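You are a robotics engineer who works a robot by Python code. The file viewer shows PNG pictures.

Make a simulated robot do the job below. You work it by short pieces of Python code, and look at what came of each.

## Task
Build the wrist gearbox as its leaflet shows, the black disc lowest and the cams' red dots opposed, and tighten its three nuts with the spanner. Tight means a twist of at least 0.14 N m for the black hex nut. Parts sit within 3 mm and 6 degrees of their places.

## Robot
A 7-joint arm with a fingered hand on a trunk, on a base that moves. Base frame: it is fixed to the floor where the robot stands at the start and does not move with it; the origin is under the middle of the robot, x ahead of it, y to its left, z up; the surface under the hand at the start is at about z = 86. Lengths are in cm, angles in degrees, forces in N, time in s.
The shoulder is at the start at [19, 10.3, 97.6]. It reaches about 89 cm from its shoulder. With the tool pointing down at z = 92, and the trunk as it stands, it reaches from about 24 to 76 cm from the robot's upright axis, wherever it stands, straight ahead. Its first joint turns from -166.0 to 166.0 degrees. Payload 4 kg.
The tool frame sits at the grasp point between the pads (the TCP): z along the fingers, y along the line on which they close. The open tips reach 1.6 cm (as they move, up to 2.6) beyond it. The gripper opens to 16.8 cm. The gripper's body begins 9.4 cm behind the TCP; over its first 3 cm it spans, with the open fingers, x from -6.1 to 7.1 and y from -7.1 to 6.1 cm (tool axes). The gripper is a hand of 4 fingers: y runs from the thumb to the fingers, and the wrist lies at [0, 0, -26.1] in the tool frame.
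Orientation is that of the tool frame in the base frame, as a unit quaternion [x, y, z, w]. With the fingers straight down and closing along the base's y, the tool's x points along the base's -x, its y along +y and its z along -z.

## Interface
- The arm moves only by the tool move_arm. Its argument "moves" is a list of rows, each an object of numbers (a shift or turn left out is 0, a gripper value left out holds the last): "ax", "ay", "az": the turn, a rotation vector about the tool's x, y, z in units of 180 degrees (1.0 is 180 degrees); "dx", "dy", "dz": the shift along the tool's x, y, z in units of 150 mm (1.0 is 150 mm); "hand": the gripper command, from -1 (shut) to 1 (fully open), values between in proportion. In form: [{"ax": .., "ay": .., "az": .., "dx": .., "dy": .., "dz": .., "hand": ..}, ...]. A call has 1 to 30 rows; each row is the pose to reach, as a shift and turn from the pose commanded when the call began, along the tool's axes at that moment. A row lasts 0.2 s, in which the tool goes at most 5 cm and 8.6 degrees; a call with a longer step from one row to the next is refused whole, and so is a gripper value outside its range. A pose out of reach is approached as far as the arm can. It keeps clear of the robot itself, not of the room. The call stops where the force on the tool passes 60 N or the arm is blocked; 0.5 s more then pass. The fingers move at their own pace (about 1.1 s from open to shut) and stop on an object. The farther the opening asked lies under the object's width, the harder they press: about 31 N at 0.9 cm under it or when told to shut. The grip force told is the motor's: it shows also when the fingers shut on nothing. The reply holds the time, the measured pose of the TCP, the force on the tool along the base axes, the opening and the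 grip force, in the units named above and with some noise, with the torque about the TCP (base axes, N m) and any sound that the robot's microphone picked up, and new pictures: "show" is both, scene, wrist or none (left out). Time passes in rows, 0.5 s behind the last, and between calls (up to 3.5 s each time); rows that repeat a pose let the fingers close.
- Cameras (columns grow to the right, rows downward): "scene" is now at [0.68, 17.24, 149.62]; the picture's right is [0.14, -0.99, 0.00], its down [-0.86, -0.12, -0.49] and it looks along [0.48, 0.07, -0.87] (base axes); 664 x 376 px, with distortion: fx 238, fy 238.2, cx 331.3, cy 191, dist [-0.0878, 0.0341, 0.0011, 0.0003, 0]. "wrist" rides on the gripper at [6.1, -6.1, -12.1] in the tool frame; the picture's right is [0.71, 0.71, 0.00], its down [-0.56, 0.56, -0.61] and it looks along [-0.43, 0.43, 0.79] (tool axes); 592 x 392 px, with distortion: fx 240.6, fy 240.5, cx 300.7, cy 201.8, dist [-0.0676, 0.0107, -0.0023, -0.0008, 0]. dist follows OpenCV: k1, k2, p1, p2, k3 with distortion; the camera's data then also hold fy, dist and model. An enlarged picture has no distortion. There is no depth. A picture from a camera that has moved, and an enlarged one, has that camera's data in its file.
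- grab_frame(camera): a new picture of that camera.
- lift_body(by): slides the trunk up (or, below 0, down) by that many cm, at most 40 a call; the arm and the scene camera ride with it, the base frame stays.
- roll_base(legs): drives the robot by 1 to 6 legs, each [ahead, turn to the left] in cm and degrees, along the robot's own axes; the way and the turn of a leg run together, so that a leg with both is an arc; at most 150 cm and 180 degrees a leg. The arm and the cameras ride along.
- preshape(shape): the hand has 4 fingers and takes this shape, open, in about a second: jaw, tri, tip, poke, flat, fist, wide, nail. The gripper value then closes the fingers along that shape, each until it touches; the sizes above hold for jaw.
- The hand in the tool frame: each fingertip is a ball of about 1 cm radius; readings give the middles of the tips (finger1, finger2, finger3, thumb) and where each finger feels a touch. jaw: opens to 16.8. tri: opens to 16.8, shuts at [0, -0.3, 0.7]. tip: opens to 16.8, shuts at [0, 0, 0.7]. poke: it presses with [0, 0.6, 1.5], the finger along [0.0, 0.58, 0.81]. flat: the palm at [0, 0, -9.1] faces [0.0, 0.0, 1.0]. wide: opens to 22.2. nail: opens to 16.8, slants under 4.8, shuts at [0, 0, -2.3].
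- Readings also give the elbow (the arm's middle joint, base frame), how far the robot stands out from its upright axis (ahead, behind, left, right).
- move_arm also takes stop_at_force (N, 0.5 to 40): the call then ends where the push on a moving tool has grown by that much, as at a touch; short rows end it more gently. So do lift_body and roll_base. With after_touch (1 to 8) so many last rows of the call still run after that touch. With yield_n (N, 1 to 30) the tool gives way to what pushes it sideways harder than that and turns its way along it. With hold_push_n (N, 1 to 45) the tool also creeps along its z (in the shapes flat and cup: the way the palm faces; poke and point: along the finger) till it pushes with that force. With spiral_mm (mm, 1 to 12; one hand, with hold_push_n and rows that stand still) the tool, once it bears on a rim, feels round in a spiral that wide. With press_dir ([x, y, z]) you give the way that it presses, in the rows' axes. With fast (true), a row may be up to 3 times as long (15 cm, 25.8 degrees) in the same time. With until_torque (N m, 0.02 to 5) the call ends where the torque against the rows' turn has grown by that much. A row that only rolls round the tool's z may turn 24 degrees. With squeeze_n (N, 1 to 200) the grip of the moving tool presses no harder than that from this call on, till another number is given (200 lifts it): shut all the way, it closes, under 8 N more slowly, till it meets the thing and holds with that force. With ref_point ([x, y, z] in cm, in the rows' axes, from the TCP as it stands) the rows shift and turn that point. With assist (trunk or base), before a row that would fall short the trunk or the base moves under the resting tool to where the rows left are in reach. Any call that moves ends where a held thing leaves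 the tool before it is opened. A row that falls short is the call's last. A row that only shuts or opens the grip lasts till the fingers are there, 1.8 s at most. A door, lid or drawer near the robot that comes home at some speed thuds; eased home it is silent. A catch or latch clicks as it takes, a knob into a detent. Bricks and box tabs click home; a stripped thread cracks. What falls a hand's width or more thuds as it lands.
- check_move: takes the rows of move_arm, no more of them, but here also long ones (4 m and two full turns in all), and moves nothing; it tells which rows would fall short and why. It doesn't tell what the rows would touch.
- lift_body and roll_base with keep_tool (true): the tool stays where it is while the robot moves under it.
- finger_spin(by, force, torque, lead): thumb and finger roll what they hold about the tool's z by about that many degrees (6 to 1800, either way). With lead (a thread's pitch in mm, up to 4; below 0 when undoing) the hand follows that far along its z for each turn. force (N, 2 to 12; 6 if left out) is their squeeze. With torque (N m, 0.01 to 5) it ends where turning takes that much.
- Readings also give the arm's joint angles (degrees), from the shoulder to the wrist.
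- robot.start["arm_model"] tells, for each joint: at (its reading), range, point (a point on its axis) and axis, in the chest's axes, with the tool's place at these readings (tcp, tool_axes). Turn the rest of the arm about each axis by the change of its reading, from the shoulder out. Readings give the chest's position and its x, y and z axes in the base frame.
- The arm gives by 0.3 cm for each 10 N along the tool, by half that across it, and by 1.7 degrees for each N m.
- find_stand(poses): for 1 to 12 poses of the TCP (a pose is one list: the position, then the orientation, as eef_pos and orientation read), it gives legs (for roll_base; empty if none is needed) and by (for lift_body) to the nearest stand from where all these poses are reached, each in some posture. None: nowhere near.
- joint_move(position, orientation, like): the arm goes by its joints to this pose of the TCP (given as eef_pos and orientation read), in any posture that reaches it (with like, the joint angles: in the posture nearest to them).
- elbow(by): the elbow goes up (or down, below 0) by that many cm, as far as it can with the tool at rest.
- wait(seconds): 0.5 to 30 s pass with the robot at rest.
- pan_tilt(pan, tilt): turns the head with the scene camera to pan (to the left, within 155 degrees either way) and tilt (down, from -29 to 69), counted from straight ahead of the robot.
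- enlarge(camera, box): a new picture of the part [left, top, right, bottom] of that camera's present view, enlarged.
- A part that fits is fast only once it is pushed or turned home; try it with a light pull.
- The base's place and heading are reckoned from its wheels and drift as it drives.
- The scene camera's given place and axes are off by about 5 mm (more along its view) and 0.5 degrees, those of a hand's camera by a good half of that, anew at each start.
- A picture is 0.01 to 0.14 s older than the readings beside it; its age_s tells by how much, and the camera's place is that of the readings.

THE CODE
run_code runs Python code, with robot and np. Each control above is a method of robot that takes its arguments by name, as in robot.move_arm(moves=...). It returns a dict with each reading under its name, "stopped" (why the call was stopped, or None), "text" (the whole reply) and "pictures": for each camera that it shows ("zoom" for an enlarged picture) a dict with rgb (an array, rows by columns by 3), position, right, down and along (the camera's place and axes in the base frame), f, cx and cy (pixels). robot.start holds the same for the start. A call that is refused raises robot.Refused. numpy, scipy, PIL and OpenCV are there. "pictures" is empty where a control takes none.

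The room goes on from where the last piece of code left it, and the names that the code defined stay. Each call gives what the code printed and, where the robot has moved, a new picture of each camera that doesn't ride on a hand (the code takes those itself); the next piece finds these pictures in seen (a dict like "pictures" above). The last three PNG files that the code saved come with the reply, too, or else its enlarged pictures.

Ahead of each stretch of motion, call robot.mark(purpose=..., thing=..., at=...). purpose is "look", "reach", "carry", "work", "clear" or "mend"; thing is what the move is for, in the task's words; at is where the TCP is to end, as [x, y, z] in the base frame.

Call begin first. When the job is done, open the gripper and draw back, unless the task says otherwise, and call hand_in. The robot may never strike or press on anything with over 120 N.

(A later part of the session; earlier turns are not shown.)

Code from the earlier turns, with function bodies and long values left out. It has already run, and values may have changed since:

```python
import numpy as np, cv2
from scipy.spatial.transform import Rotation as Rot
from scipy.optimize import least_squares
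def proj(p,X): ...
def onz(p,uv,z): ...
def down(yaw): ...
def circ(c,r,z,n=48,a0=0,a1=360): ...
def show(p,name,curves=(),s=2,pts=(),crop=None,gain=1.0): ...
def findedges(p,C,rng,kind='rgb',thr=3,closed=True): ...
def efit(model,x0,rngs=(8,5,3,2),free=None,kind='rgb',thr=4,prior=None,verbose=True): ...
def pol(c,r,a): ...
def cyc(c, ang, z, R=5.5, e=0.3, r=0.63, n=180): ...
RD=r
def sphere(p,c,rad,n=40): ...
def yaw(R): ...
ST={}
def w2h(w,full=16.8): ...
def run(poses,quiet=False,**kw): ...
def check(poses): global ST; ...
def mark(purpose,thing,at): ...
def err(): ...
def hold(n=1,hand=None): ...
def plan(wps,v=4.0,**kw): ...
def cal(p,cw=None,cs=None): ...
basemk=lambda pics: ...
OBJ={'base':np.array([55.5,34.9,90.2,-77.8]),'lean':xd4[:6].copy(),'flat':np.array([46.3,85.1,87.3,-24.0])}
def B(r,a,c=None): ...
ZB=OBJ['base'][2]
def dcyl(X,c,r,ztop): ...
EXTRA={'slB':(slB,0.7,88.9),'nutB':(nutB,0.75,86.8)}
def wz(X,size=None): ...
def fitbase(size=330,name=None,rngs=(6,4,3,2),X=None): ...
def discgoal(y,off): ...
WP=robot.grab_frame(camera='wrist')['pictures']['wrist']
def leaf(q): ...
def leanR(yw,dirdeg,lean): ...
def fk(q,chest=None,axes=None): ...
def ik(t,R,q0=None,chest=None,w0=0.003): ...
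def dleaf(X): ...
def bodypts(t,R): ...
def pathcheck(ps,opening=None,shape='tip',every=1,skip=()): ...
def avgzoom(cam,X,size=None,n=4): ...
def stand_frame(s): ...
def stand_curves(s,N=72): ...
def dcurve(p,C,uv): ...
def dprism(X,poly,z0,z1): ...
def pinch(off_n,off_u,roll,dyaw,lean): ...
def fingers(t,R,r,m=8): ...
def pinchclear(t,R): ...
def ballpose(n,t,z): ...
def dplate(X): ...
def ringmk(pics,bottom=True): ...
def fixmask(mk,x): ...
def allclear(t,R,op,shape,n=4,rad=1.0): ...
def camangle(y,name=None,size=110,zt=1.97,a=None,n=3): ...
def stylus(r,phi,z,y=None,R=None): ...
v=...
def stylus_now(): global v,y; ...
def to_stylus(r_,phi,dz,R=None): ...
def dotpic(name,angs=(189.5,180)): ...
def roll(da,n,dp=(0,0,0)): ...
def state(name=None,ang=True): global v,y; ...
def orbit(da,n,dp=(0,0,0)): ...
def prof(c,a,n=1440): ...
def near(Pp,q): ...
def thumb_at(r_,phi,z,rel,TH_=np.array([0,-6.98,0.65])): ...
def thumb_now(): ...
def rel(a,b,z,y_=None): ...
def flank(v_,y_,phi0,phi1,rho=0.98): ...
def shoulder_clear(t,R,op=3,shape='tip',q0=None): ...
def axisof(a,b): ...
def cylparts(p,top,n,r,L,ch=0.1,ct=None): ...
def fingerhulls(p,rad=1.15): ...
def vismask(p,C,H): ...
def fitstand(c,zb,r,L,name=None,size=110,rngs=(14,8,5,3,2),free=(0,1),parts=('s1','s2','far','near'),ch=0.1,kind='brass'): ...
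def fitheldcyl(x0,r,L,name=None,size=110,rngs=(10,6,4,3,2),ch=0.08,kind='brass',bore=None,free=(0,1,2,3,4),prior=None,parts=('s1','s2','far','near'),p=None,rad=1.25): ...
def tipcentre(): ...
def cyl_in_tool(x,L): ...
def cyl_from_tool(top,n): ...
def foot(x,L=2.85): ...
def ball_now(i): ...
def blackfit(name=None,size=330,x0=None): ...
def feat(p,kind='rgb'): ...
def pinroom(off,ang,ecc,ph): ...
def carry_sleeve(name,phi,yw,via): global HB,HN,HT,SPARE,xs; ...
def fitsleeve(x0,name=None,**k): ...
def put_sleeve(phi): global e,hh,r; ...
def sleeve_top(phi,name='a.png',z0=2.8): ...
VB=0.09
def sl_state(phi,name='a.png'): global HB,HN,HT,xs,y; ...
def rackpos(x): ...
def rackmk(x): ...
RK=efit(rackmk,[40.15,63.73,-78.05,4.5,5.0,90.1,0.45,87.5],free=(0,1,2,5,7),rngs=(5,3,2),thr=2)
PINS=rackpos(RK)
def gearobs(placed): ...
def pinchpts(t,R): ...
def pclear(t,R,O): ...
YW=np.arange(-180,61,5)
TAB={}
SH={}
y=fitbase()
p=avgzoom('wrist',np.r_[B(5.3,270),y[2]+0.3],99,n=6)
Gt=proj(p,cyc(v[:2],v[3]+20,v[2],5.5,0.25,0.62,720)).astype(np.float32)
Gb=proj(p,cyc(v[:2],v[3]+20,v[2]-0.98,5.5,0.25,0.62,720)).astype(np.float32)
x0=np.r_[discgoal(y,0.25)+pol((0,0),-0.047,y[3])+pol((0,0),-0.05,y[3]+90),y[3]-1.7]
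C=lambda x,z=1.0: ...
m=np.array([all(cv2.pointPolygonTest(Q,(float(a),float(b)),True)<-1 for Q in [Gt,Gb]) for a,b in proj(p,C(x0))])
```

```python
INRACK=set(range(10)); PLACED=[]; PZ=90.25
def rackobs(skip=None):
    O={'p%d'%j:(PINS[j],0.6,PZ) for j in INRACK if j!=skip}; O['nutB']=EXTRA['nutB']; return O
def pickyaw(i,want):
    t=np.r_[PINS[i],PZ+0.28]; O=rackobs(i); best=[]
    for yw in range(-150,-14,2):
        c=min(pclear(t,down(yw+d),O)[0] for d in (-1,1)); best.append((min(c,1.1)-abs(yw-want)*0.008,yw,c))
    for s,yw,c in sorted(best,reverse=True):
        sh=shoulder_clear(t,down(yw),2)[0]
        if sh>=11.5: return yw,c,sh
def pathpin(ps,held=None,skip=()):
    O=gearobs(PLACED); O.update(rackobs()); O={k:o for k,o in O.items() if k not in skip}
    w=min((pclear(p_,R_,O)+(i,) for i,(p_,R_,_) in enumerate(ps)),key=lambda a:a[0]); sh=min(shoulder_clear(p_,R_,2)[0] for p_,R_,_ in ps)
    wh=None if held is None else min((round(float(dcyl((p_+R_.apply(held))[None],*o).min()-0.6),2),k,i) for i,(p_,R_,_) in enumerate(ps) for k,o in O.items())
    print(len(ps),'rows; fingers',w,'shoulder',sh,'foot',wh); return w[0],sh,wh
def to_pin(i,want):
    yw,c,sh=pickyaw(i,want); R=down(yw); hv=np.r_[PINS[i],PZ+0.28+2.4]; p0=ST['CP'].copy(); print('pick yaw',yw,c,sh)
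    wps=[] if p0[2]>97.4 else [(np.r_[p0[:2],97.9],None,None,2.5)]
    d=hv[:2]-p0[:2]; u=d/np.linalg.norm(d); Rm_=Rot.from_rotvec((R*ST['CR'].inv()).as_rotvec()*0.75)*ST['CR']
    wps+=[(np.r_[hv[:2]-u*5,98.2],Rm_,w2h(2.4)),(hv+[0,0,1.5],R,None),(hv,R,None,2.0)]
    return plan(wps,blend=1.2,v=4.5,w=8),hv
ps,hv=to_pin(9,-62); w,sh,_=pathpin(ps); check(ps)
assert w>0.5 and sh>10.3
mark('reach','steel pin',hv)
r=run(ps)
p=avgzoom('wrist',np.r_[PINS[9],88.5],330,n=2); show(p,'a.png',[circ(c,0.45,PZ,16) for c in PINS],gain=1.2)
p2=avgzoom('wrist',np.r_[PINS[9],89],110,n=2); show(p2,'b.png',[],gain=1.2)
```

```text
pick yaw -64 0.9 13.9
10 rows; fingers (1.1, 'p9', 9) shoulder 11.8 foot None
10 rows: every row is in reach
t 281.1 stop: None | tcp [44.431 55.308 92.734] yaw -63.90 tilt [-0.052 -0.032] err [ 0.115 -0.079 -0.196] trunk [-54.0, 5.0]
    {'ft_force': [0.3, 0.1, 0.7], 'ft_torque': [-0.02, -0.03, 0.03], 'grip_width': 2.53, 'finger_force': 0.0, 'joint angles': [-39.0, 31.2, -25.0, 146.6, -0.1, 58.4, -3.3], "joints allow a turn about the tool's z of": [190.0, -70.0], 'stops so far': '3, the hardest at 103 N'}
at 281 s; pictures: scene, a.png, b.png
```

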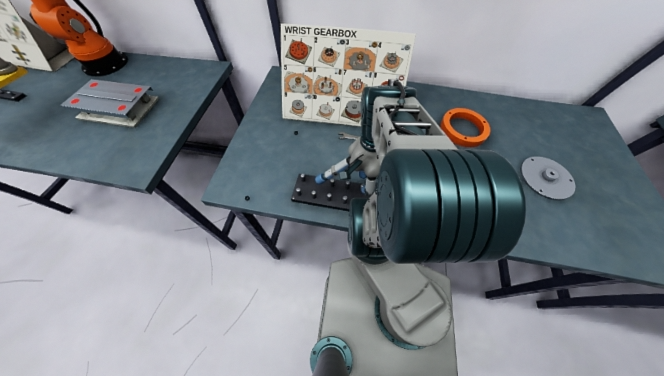

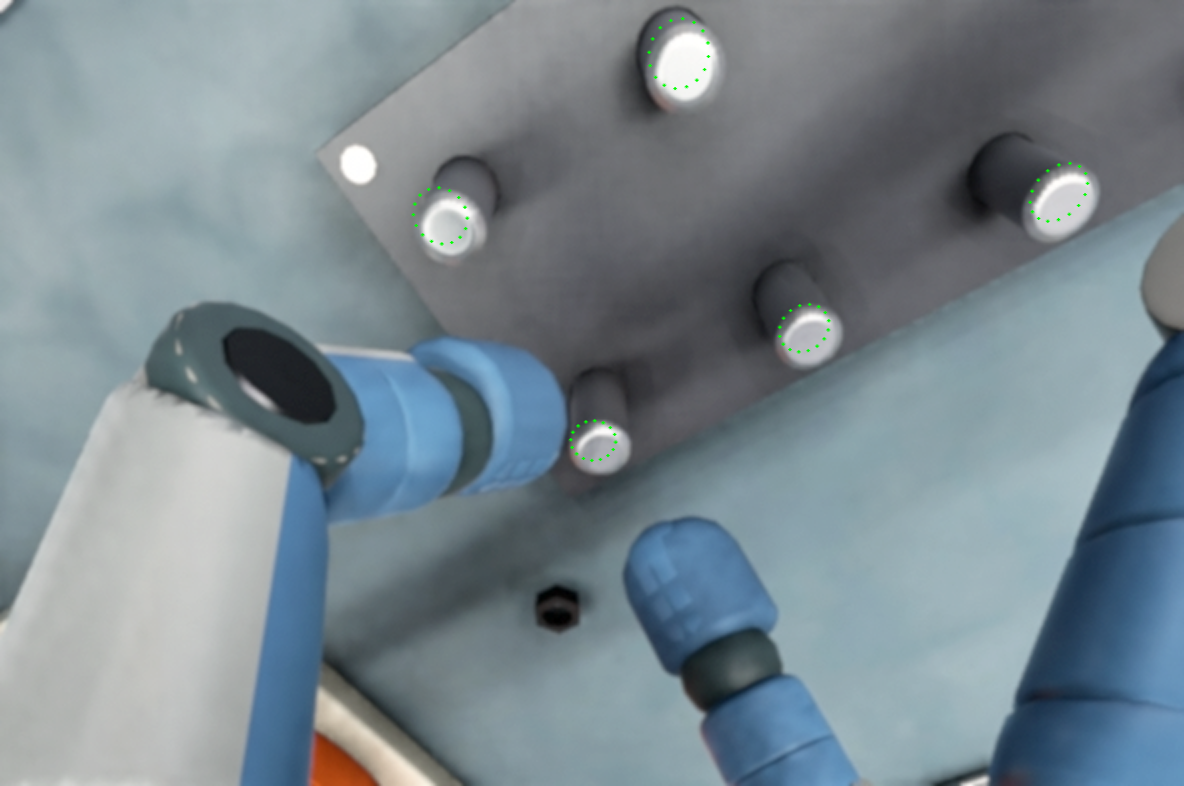

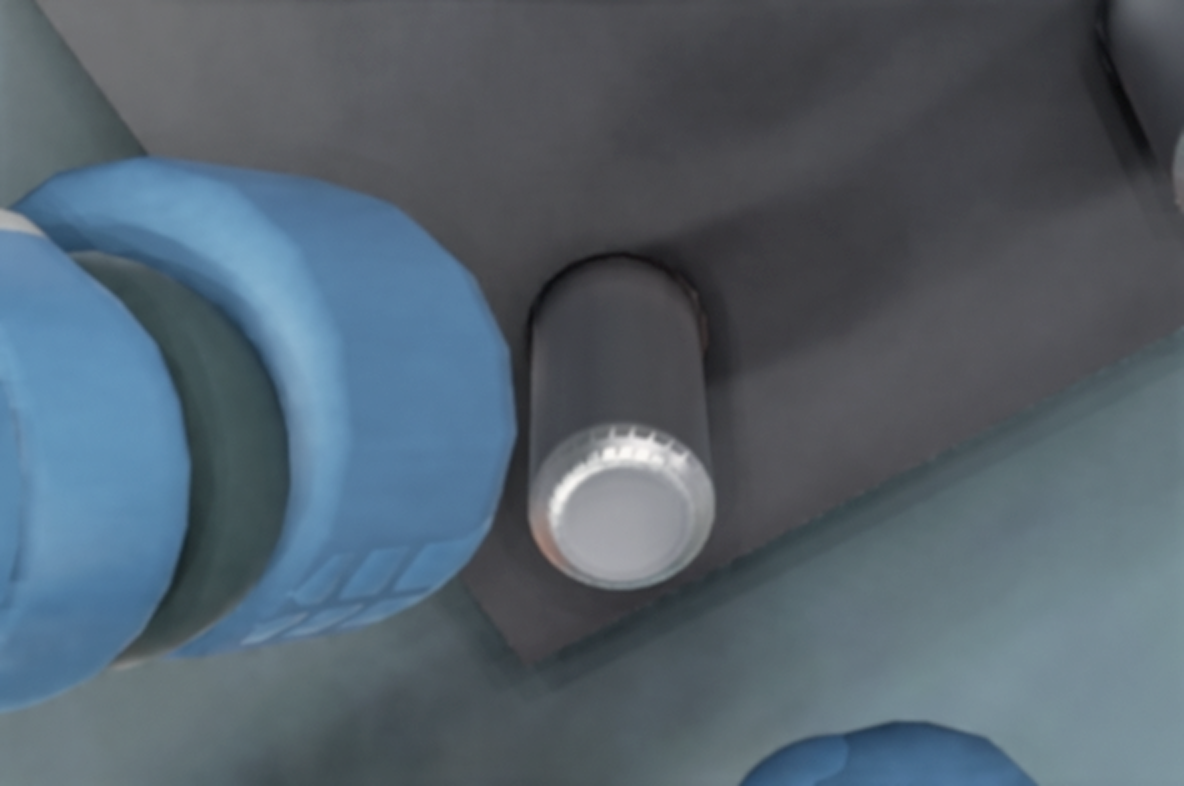

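```python
CH=0.19
def fitrack(x0,name=None,size=330,rngs=(10,6,4,3,2),X=None,free=(0,1,2,5),skip=()):
    p=wz(np.r_[ST['M'][0][:2]+pol((0,0),2,yaw(ST['M'][1])-135),89] if X is None else X,size=size); H=fingerhulls(p,1.25)
    def mk0(x):
        out=[]
        for j,c in enumerate(rackpos(x)):
            if j in skip: continue
            if j in INRACK: out.append((p,circ(c,0.6,x[5]-CH,32),True))
            else: out.append((p,circ(c,0.625,x[5]-x[6],32),True))
        return out
    ms=[vismask(p,m[1],H) for m in mk0(x0)]; mk=lambda x:[m+(k,) for m,k in zip(mk0(x),ms)]
    x=efit(mk,x0,free=free,rngs=rngs,thr=2,verbose=True)
    if name: show(p,name,[m[1][m[3]] for m in mk(x)],gain=1.2)
    return x
RK[6]=2.6; x0=RK.copy(); x0[:2]+=[0.1,0.1]; x0[5]=90.25
RW=fitrack(x0,'a.png'); print(RW,rackpos(RW)[9])
def fitpintop(c,z,name=None,rngs=(8,5,3,2),free=(0,1)):
    p=wz(np.r_[c[:2],z-0.8],size=110); H=fingerhulls(p,1.15); m=vismask(p,circ(c,0.6,z-CH,48),H)
    x=efit(lambda x:[(p,circ(x[:2],x[3],x[2]-CH,48),True,m)],np.r_[c[:2],z,0.6],free=free,rngs=rngs,thr=2)
    if name: show(p,name,[circ(x[:2],x[3],x[2]-CH,48)[m],circ(x[:2],0.42,x[2],24)],gain=1.2)
    return x
x=fitpintop(rackpos(RW)[9],RW[5],'b.png',free=(0,1,3)); print(x)
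```

```text
fit n 104 med|r| 1.37 inl 0.33
[ 40.263  63.853 -79.203   4.5     5.     90.543   2.6    87.726] [44.404 55.481]
fit n 47 med|r| 0.15 inl 0.85
[44.482 55.484 90.543  0.593]
at 281 s; pictures: a.png, b.png
```

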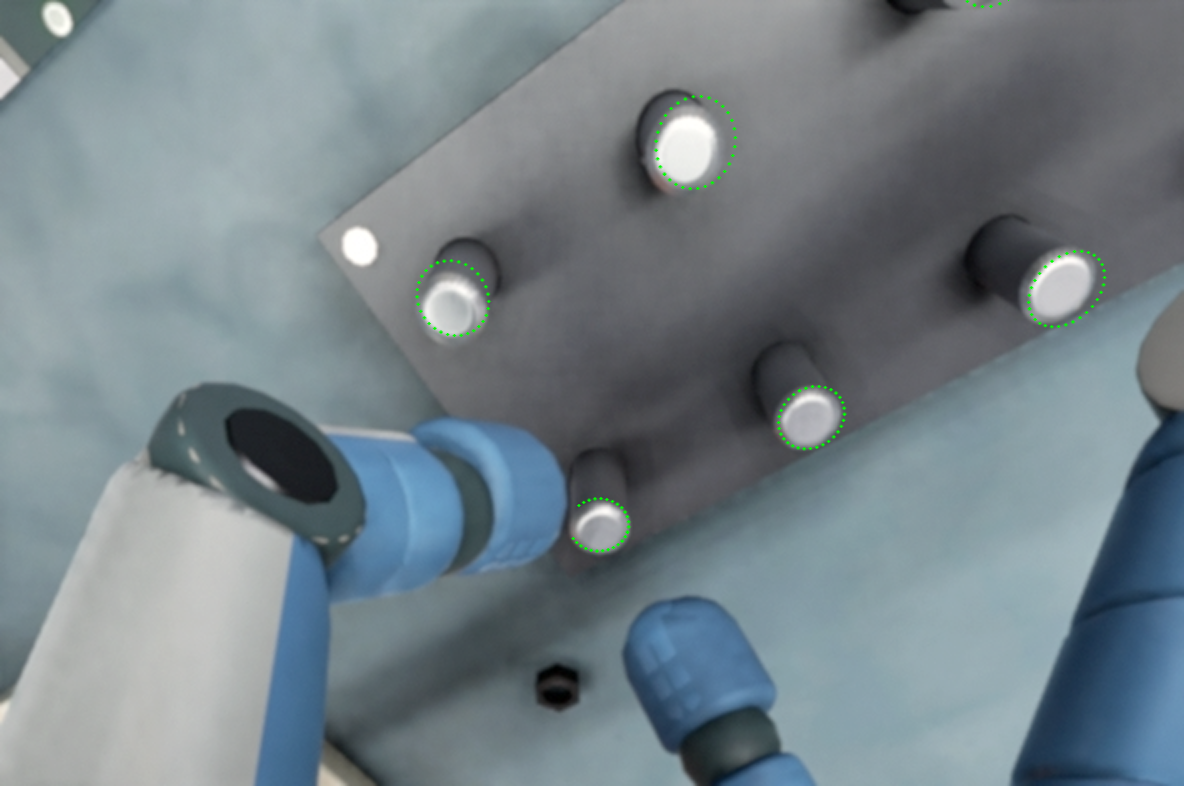

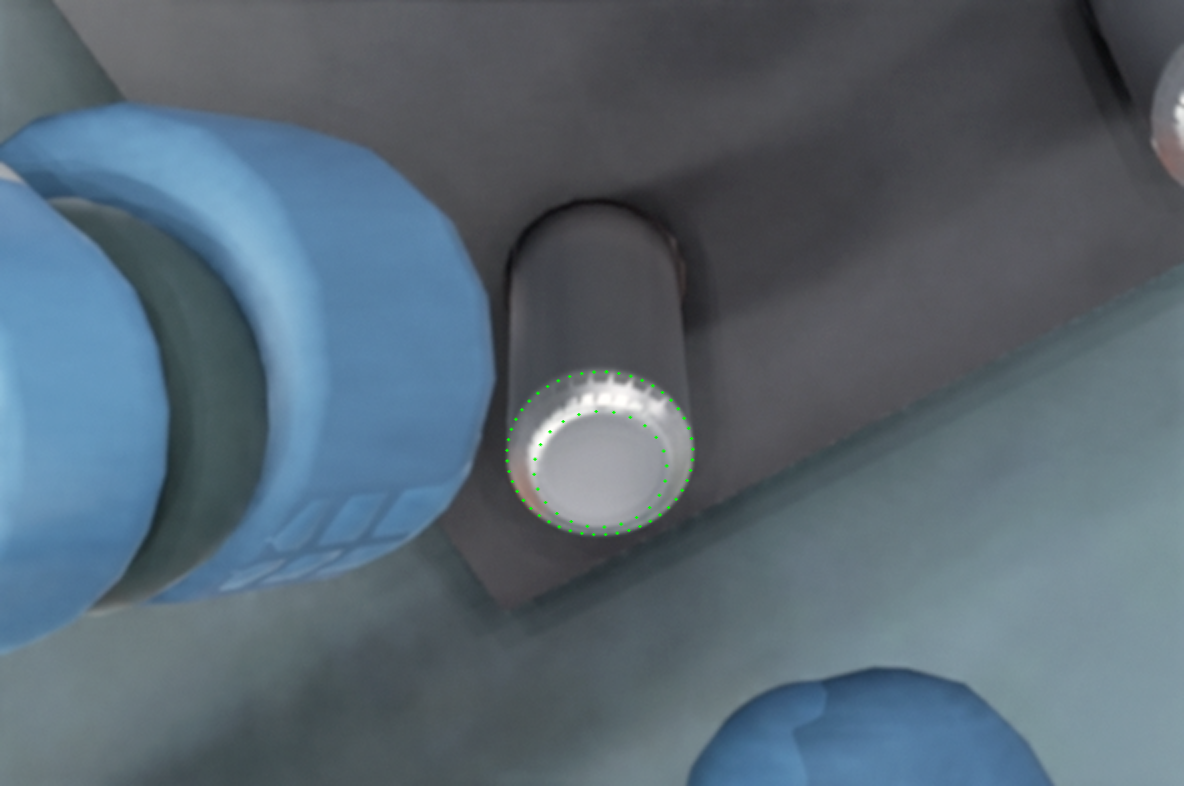

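```python
def pinblob(p,c,z,rad=0.85):
    "centre of the bright top of a pin near c, on the plane z"
    uv=proj(p,circ(c,rad,z,24)); M=np.zeros(p['rgb'].shape[:2],np.uint8); cv2.fillPoly(M,[uv.round().astype(np.int32)],1)
    im=p['rgb'].astype(float); g=im.min(2); val=g[M>0]
    if len(val)<50: return None
    m=(M>0)&(g>(np.percentile(val,15)+np.percentile(val,88))/2)
    n,lab,st,cen=cv2.connectedComponentsWithStats(m.astype(np.uint8)); k=1+np.argmax(st[1:,4]) if n>1 else None
    return None if k is None else onz(p,cen[k],z)[0][:2]
def fitpintop(c,z,name=None,rngs=(5,3,2),free=(0,1),blob=True):
    p=wz(np.r_[c[:2],z],size=110); H=fingerhulls(p,1.15)
    if blob:
        for i in range(2):
            b=pinblob(p,c,z-0.05)
            if b is not None: c=b
    m=vismask(p,circ(c,0.6,z-CH,48),H)
    x=efit(lambda x:[(p,circ(x[:2],x[3],x[2]-CH,48),True,m)],np.r_[c[:2],z,0.6],free=free,rngs=rngs,thr=1.5,verbose=False)
    E,n,ok=efit.last[0]; rs=np.abs(((proj(p,circ(x[:2],x[3],x[2]-CH,48))-E)*n).sum(1))[ok]; fitpintop.q=(int(ok.sum()),float(np.median(rs)) if len(rs) else 9); fitpintop.p=p
    if name: show(p,name,[circ(x[:2],x[3],x[2]-CH,48)[m],circ(x[:2],0.42,x[2],24)],gain=1.2)
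    return x
def visible(X,margin=25):
    uv=proj(cal(WP),X)[0]; H=fingerhulls(cal(WP),1.5)
    return margin<uv[0]<592-margin and margin*0.7<uv[1]<392-margin and vismask(cal(WP),np.array([X]),H)[0]
obs=[]
for j in sorted(INRACK):
    c=PINS[j]+[0.2,0.1]
    if not visible(np.r_[c,90.3]): continue
    x=fitpintop(c,90.3,free=(0,1,3)); print(j,x,fitpintop.q); 
    if fitpintop.q[1]<0.4: obs.append((j,x))
cp=cal(WP)['position']
def res(q):
    P_=rackpos(np.r_[q[:3],4.5,5.0]); return np.concatenate([cp[:2]+(x[:2]-cp[:2])*(q[3]-CH-cp[2])/(x[2]-CH-cp[2])-P_[j] for j,x in obs])
s=least_squares(res,[40,63.7,-78,90.3]); print(s.x,s.fun.round(3))
```

```text
3 [38.687 58.825 90.3    0.56 ] (36, 0.987614659565722)
4 [39.604 54.48  90.3    0.572] (22, 0.7818514347875065)
6 [41.681 69.117 90.3    0.6  ] (12, 0.35521327551001325)
7 [42.708 64.288 90.3    0.603] (48, 0.14812743839046189)
8 [43.618 59.854 90.3    0.574] (40, 0.5178746754834043)
9 [44.615 55.445 90.3    0.603] (48, 0.1623914592540764)
[ 40.045  63.735 -77.878  90.751] [-0.02   0.11   0.031 -0.17  -0.011  0.06 ]
at 281 s; pictures: 1313_zoom.png, 1314_zoom.png, 1315_zoom.png
```

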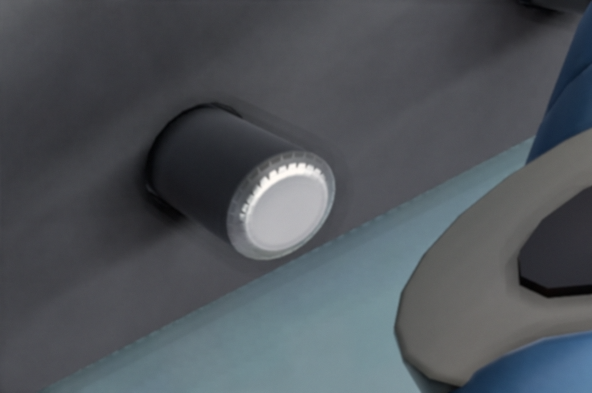

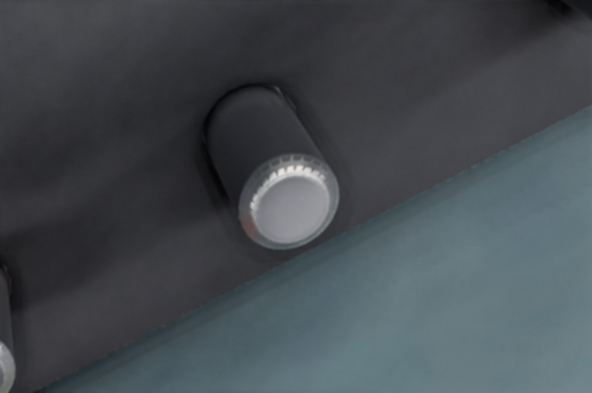

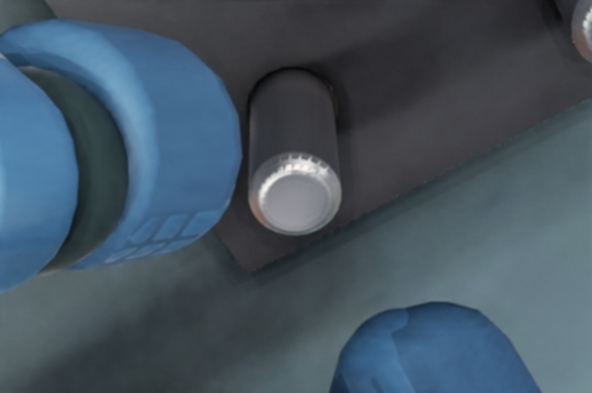

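```python
PZ=90.35; PINS=PINS+(np.array([44.576,55.458])-PINS[9])*0.8
GZ=0.22
def pin_in_tool(c,name='a.png'):
    x=fitpintop(c,PZ,None); x=fitpintop(x[:2],PZ,name,free=(0,1,2),blob=False,rngs=(3,2,1.5)); t,R=ST['M']; q=R.inv().apply(x[:3]-t); print('pin top',x[:3],fitpintop.q,'in tool',q,'tips',RD['fingertips'][1::2]); return x,q
tg=np.r_[44.576,55.458,PZ+GZ]-err()*[0.7,0.7,0.4]
mark('reach','steel pin',tg)
r=run(plan([(tg,None,None,1.5)]))
x,q=pin_in_tool([44.576,55.458])
```

```text
t 282.2 stop: None | tcp [44.444 55.262 90.451] yaw -63.96 tilt [-0.068 -0.022] err [-0.051 -0.251 -0.197] trunk [-54.0, 5.0]
    {'ft_force': [0.3, 0.0, -0.6], 'ft_torque': [0.0, -0.03, 0.01], 'grip_width': 2.53, 'finger_force': 0.0, 'joint angles': [-45.9, 42.7, -18.6, 146.6, -0.1, 52.0, -7.9], "joints allow a turn about the tool's z of": [190.0, -160.0], 'stops so far': '3, the hardest at 103 N'}
pin top [44.414 55.337 90.255] (48, 0.2567378335401874) in tool [0.08  0.006 0.196] tips [[0.0, 2.19, 0.72], [-0.05, -2.11, 0.67]]
at 282 s; pictures: scene, a.png
```

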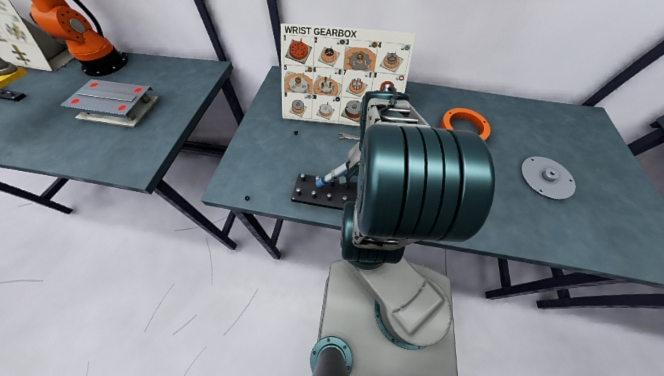

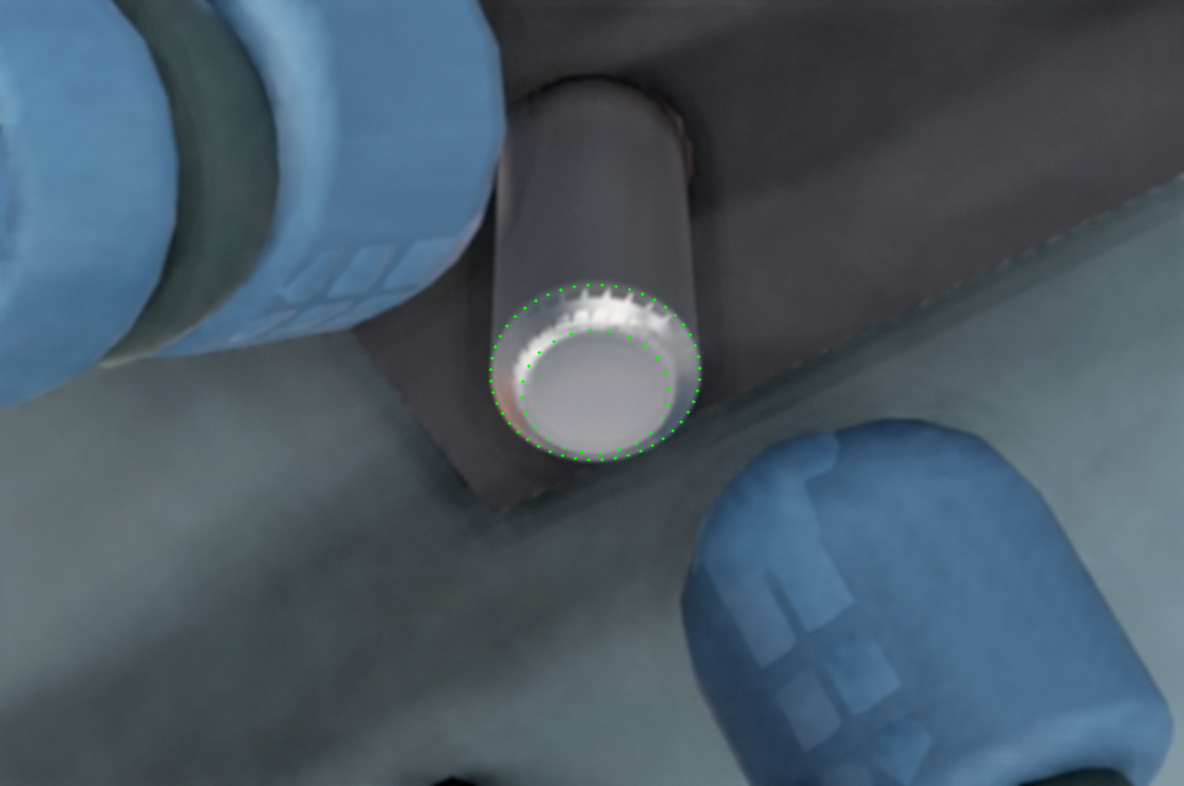

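```python
mark('reach','steel pin',ST['CP'])
r=run(hold(1,-1.0),squeeze_n=4)
tc=RD.get('touch'); assert tc and tc[1] and tc[3]
x,q=pin_in_tool(x[:2],'c.png')
tg=ST['CP']+[0,0,4.6]; mark('carry','steel pin',tg)
r=run(plan([(ST['CP']+[0,0,1.6],None,None,0.8),(tg,None,None,1.6)],blend=0))
t,R=ST['M']; p=avgzoom('wrist',t-[0,0,2],110,n=3); show(p,'a.png',[],gain=1.3)
ps_=avgzoom('scene',t-[0,0,2],60,n=3); show(ps_,'b.png',[],gain=1.3)
```

```text
t 283.5 stop: None | tcp [44.453 55.247 90.461] yaw -64.02 tilt [-0.016 -0.057] err [-0.043 -0.266 -0.188] trunk [-54.0, 5.0]
    {'ft_force': [0.9, 0.1, 0.4], 'mean force': [0.13, -0.16, 0.37], 'ft_torque': [-0.01, -0.03, -0.01], 'grip_width': 0.75, 'finger_force': 3.8, 'touch': [None, [0.06, 0.51, 0.74], None, [0.07, -0.59, 0.67]], 'joint angles': [-46.0, 42.7, -18.6, 146.6, 0.0, 52.0, -7.9], "joints allow a turn about the tool's z of": [190.0, -160.0], 'stops so far': '3, the hardest at 103 N'}
pin top [39.593 57.188 97.629] (4, 0.07433870018159139) in tool [ 3.868 -3.523 -7.169] tips [[0.02, 1.33, 0.72], [0.05, -1.35, 0.69]]
t 285.0 stop: None | tcp [44.53  55.381 95.281] yaw -63.92 tilt [0.091 0.037] err [ 0.034 -0.132  0.033] trunk [-54.0, 5.0]
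    {'ft_force': [-0.3, -0.9, -0.2], 'ft_torque': [-0.05, -0.01, -0.01], 'grip_width': 0.8, 'finger_force': 4.3, 'touch': [None, [0.0, 0.52, 0.7], None, [-0.04, -0.64, 0.76]], 'joint angles': [-51.5, 51.4, -21.0, 138.3, -0.1, 62.7, -11.0], "joints allow a turn about the tool's z of": [190.0, -200.0], 'stops so far': '3, the hardest at 103 N'}
at 285 s; pictures: scene, c.png, a.png, b.png
```

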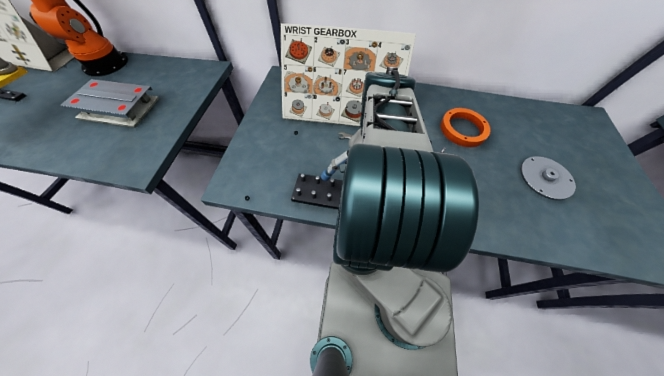

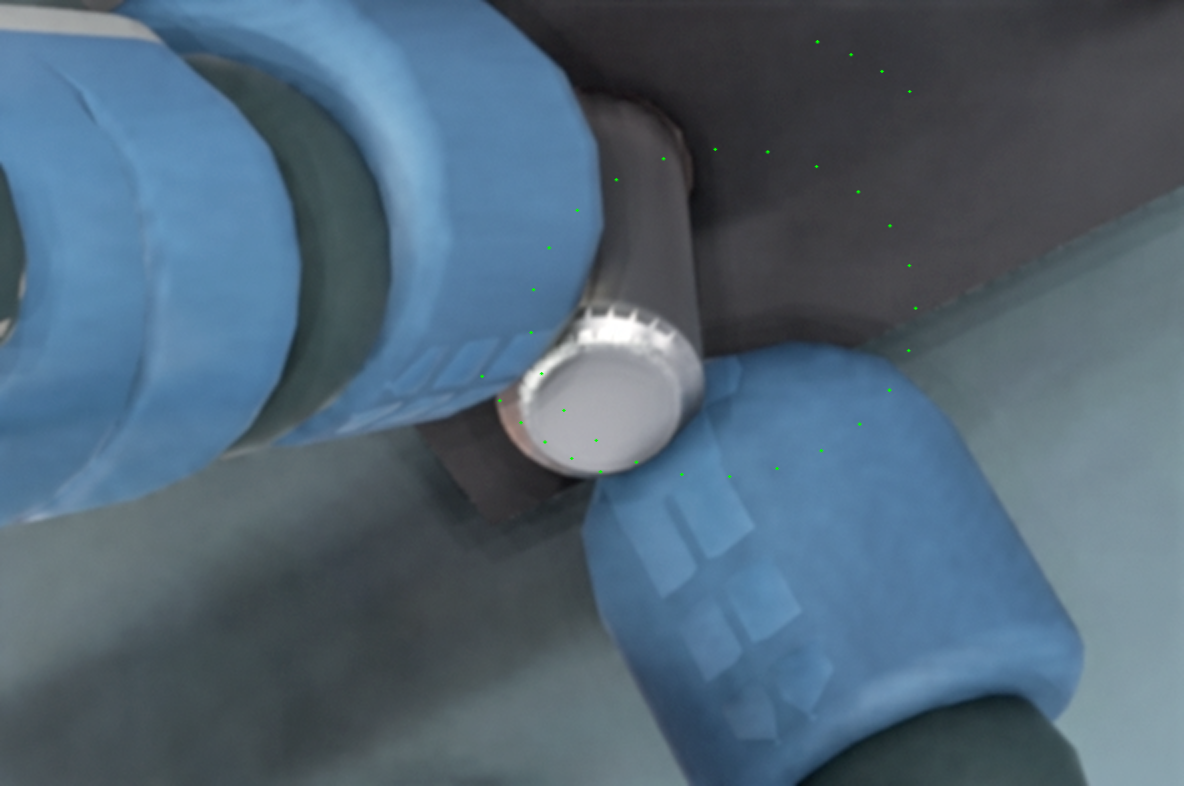

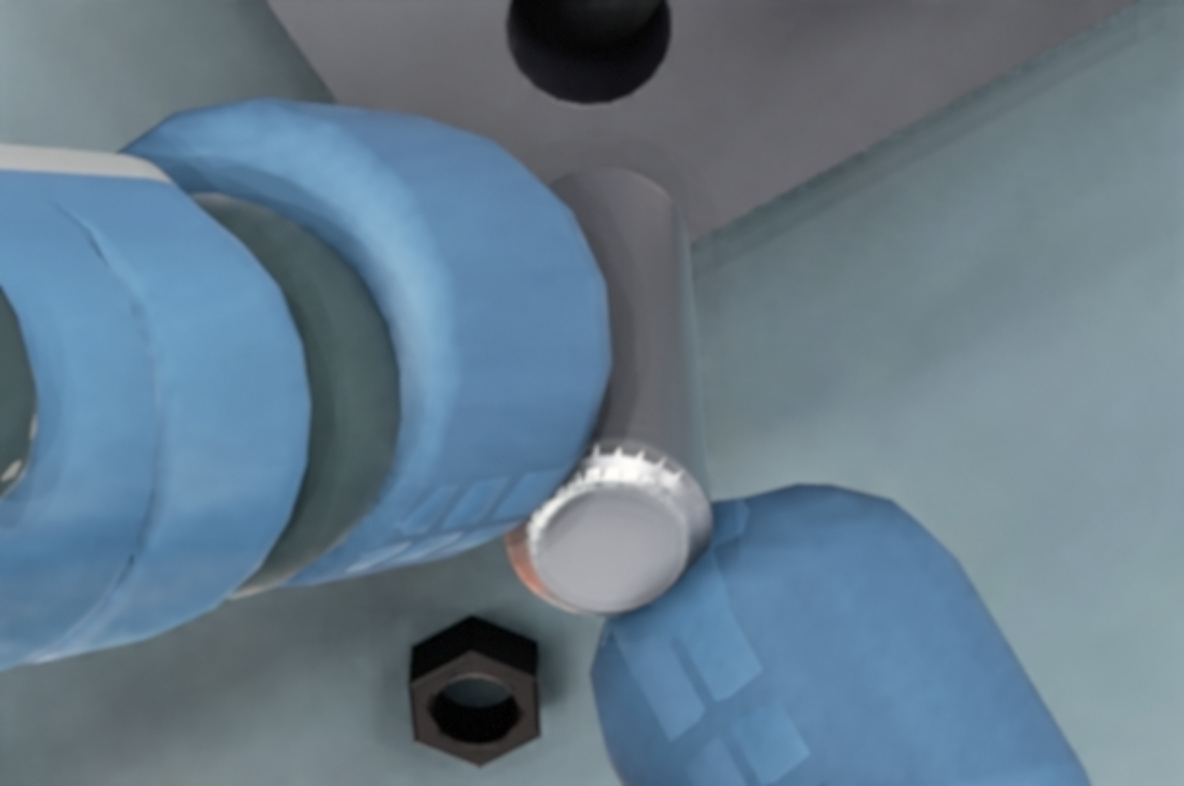

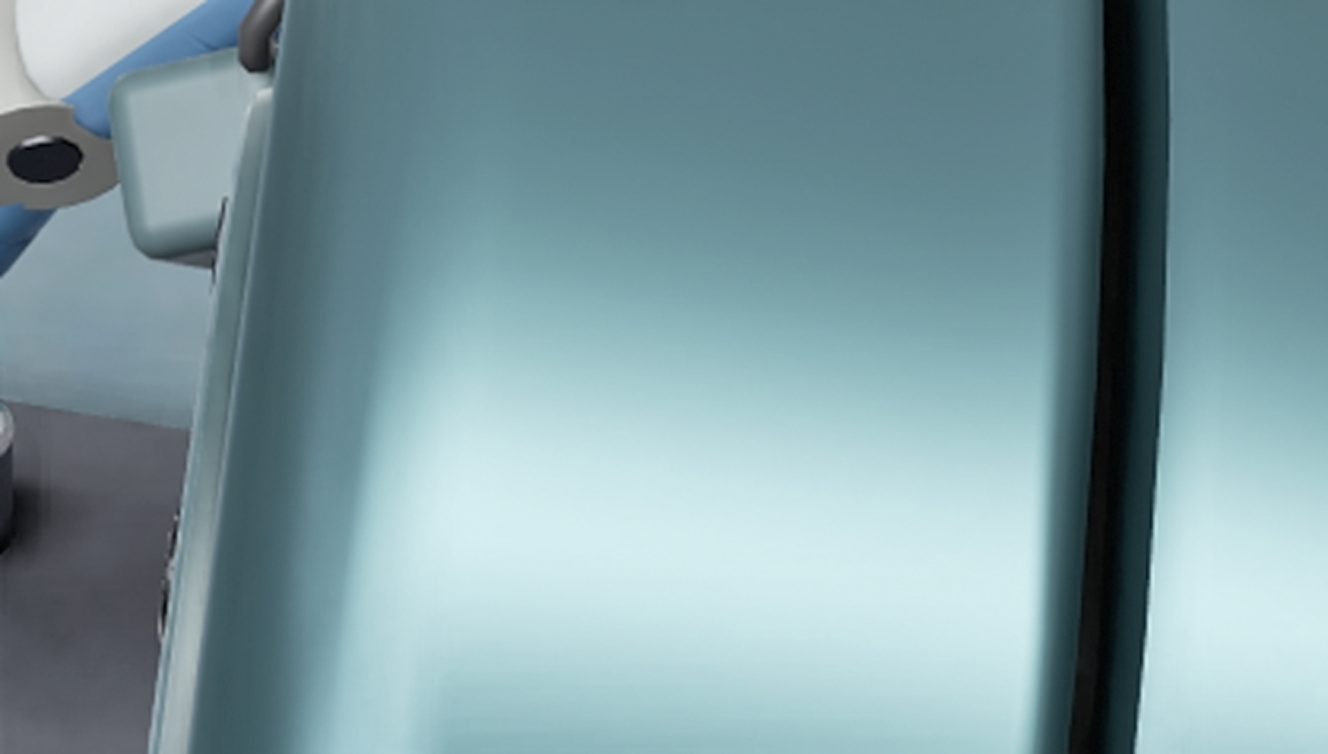

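```python
PL=3.8
def ring3(x,r_,s,n_=48):
    n=axisof(*x[3:5]); e1=np.cross(n,[0,1,0]); e1/=np.linalg.norm(e1); e2=np.cross(n,e1); a=np.linspace(0,2*np.pi,n_,endpoint=False)
    return x[:3]-n*s+r_*(np.outer(np.cos(a),e1)+np.outer(np.sin(a),e2))
def thumbhull(p,rad=1.22):
    t,R=ST['M']; f=np.array(RD['fingertips'][3],float)
    return [cv2.convexHull(proj(p,np.vstack([sphere(p,t+R.apply(f+[-0.12,0,0]),rad),sphere(p,t+R.apply(f+[0,-2.5,-2.8]),rad+0.1)])).astype(np.float32))]
def fitpin(x0,name=None,rngs=(6,4,3,2),L=None,freeL=False,z0=None,footmin=None,n=3,stilt=2.5,p=None):
    L=L or PL; t,R=ST['M']; p=p or avgzoom('wrist',np.array(x0[:3])-[0,0,1.6],110,n=n); H=thumbhull(p); yc=tipcentre()[1]
    def curves(x):
        cp=cylparts(p,x[:3],axisof(*x[3:5]),0.6,x[5],CH); return [ring3(x,0.6,CH),cp['s1'],cp['s2'],cp['near']]
    x=np.r_[x0[:5],L]; ms=[vismask(p,C,H) for C in curves(x)]
    if footmin is not None: ms=[m&(C[:,2]>footmin) for m,C in zip(ms,curves(x))]
    z0=R.inv().apply(x[:3]-t)[2] if z0 is None else z0
    for rng in rngs:
        D=[findedges(p,C,min(rng,4) if i==0 else rng,'rgb',0.8,i==0) for i,C in enumerate(curves(x))]
        def res(x_):
            r=[(((proj(p,C)-E)*n_).sum(1))[ok&k] for C,(E,n_,ok),k in zip(curves(x_),D,ms)]; r=np.concatenate(r); fs=max(0.3,rng/6)
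            r=np.sign(r)*fs*np.sqrt(np.log1p((r/fs)**2))/0.35/2
            g=R.inv().apply(x_[:3]-axisof(*x_[3:5])*0.5-t)
            return np.r_[r,(g[1]-yc)/0.05,(g[2]-0.5-z0)/0.08,x_[3:5]/stilt,(x_[5]-L)/(1.0 if freeL else 0.001)]
        s=least_squares(res,x,x_scale=[.1,.1,.1,2,2,.1]); x=s.x
    rr=[np.abs(((proj(p,C)-E)*n_).sum(1))[ok&k] for C,(E,n_,ok),k in zip(curves(x),D,ms)]
    top,bot,ax=cyl_in_tool(x,x[5]); fitpin.q=[(len(a),round(float(np.median(a)),2) if len(a) else None) for a in rr]; fitpin.p=p
    print('pin',fitpin.q,'top',top,'foot',bot,'L %.2f'%x[5],'tips y %.2f'%yc)
    if name: show(p,name,[C[k] for C,k in zip(curves(x),ms)],gain=1.3)
    return x
x0=cyl_from_tool(np.array([0.05,-0.02,0.2]),np.array([0,0,-1.]))
xp=fitpin(x0,None,L=3.9,freeL=True,stilt=0.3,rngs=(10,6,4,3,2),z0=0.196)
xp=fitpin(xp,'a.png',L=xp[5],freeL=True,stilt=1.0,z0=0.196)
```

```text
pin [(26, 0.66), (0, None), (23, 1.17), (19, 0.18)] top [0.069 0.007 0.2  ] foot [0.09  0.011 3.967] L 3.77 tips y -0.01
pin [(28, 0.87), (0, None), (24, 0.91), (17, 0.17)] top [0.071 0.002 0.192] foot [0.104 0.    3.935] L 3.74 tips y -0.01
at 285 s; pictures: a.png
```

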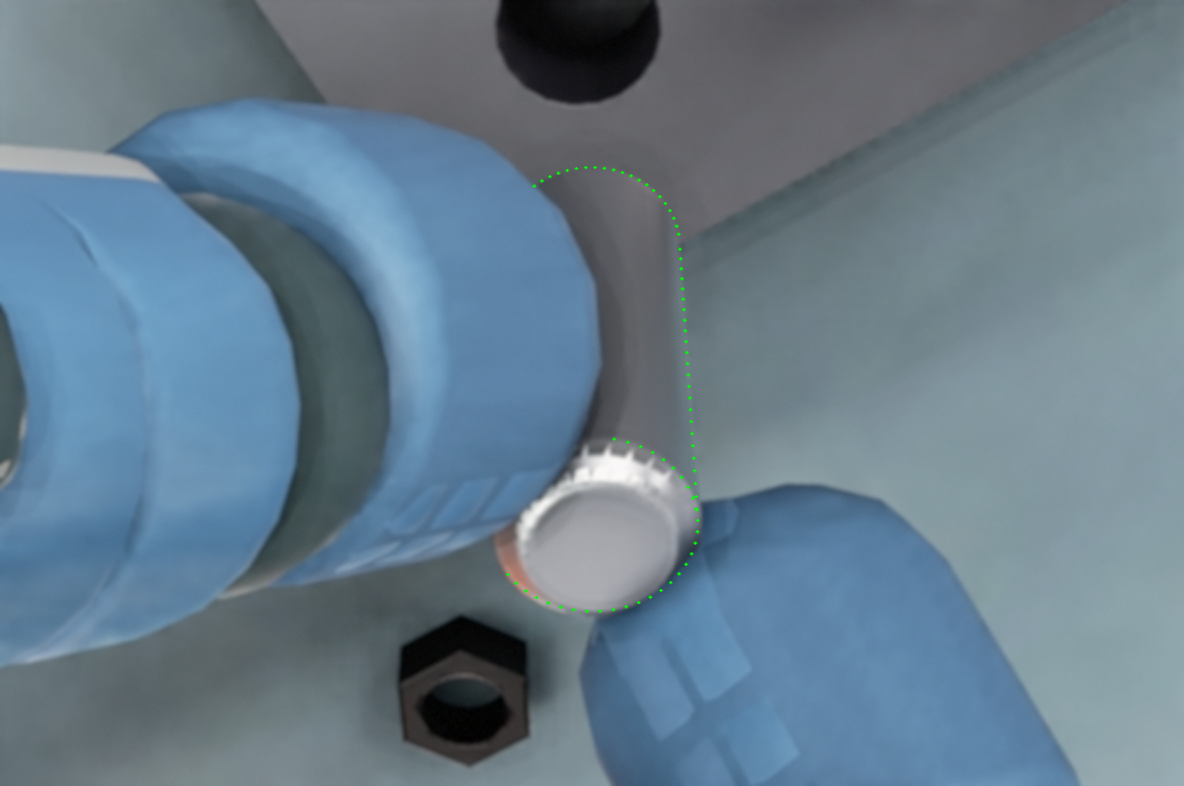

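```python
def to_hole(k,yw,PF,out=0.35,h0=0.5):
    R=down(yw); c=B(5.5+out,36*k); hv=np.r_[c,ZB+h0]-R.apply(PF); p0=ST['CP'].copy()
    for H_ in (97.8,98.6,99.4,100.2,101):
        wps=[] if p0[2]>PZ+3 else [(p0+[0,0,1.6],None,None,0.9),(p0+[0,0,4.2],None,None,2.0)]
        d=hv[:2]-p0[:2]; u=d/np.linalg.norm(d); Rm_=Rot.from_rotvec((R*ST['CR'].inv()).as_rotvec()*0.2)*ST['CR']
        wps+=[(np.r_[p0[:2]+u*3,H_-0.6],Rm_,None),(np.r_[hv[:2]-u*0.6,H_],R,None),(np.r_[hv[:2],hv[2]+2.4],R,None,2.0),(hv,R,None,1.2)]
        ps=plan(wps,blend=0.9,v=4.5,w=8)
        O=gearobs(PLACED); O.update(rackobs()); O['grey']=(B(0,0),4.9,ZB+2); ok=True
        pts=np.array([p_+R_.apply(PF) for p_,R_,_ in ps]); pts=np.vstack([pts[i]+(pts[i+1]-pts[i])*f for i in range(len(pts)-1) for f in (0,.25,.5,.75)]); pts=pts[(np.linalg.norm(pts[:,:2]-c,axis=1)>1.0)&(np.linalg.norm(pts[:,:2]-p0[:2],axis=1)>0.8)]
        cl=min(float(dcyl(pts,*o).min()-0.6) for o in O.values())
        cf=min(pclear(p_,R_,O)[0] for p_,R_,_ in ps if np.linalg.norm(p_[:2]-hv[:2])>1.0 and np.linalg.norm(p_[:2]-p0[:2])>0.8)
        if cl>1.0 and cf>1.0: break
    print('carry height',H_,'foot %.2f fingers %.2f'%(cl,cf)); return ps,hv
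def pin_state(k,name='a.png',rngs=(5,3,2),fit=True,footmin=None):
    global xp,y,PT,PF,PN
    y=fitbase(); OBJ['base']=y.copy()
    xp=np.r_[cyl_from_tool(PT,PN),PL]
    if fit: xp=fitpin(xp,None,rngs=rngs,z0=PZ0,footmin=footmin); PT,PF,PN=cyl_in_tool(xp,PL)
    f=foot(xp,PL); e=f[:2]-B(5.5,36*k)+pol((0,0),VB,yaw(ST['M'][1])+45); ur=pol((0,0),1,y[3]+36*k); ut=pol((0,0),1,y[3]+36*k+90)
    print('foot - hole',e,'radial %.2f tangential %.2f'%(e@ur,e@ut),'over base %.2f'%(f[2]-y[2]),'tilt',xp[3:5])
    if name:
        p=fitpin.p if fit else avgzoom('wrist',xp[:3]-[0,0,1.6],110,n=2); cp=cylparts(p,xp[:3],axisof(*xp[3:5]),0.6,PL,CH)
        show(p,name,[ring3(xp,0.6,CH)[::2],cp['s2'][::2],cp['s1'][::2],cp['near'][::2],circ(B(5.5,36*k),0.62,y[2],20)],gain=1.3)
    return e,f[2]-y[2]
INRACK.discard(9); PZ0=0.19; VB=0.04
xp=fitpin(xp,None,z0=PZ0); PT,PF,PN=cyl_in_tool(xp,PL)
ps,hv=to_hole(4,-62,PF); w,sh,wh=pathpin(ps,PF); check(ps); assert sh>10.3
mark('carry','steel pin',hv)
r=run(ps)
e,hh=pin_state(4); show(fitbase.p,'b.png',[m[1] for m in basemk([fitbase.p])(y)]);
```

```text
pin [(29, 0.76), (0, None), (23, 0.93), (17, 0.14)] top [0.067 0.006 0.2  ] foot [0.081 0.025 4.   ] L 3.80 tips y -0.01
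carry height 97.8 foot 1.71 fingers 1.85
10 rows; fingers (1.22, 'sl120', 9) shoulder 15.2 foot (1.95, 'sl120', 8)
10 rows: every row is in reach
t 287.4 stop: None | tcp [58.374 40.597 94.544] yaw -62.00 tilt [-0.03  -0.195] err [ 0.055 -0.037  0.035] trunk [-54.0, 5.0]
    {'ft_force': [0.2, -0.5, -0.5], 'ft_torque': [0.01, 0.0, 0.02], 'grip_width': 0.8, 'finger_force': 3.9, 'touch': [None, [0.03, 0.5, 0.74], None, [-0.03, -0.62, 0.71]], 'joint angles': [-24.5, 48.8, -4.0, 124.2, 0.4, 59.8, -37.8], "joints allow a turn about the tool's z of": [210.0, -150.0], 'stops so far': '3, the hardest at 103 N'}
fit n 196 med|r| 0.24 inl 0.73
pin [(26, 0.99), (0, None), (23, 0.88), (21, 0.1)] top [0.044 0.007 0.231] foot [0.07  0.043 4.031] L 3.80 tips y -0.01
foot - hole [0.225 0.097] radial 0.18 tangential -0.17 over base 0.42 tilt [-0.271 -0.408]
at 287 s; pictures: scene, a.png, b.png
```

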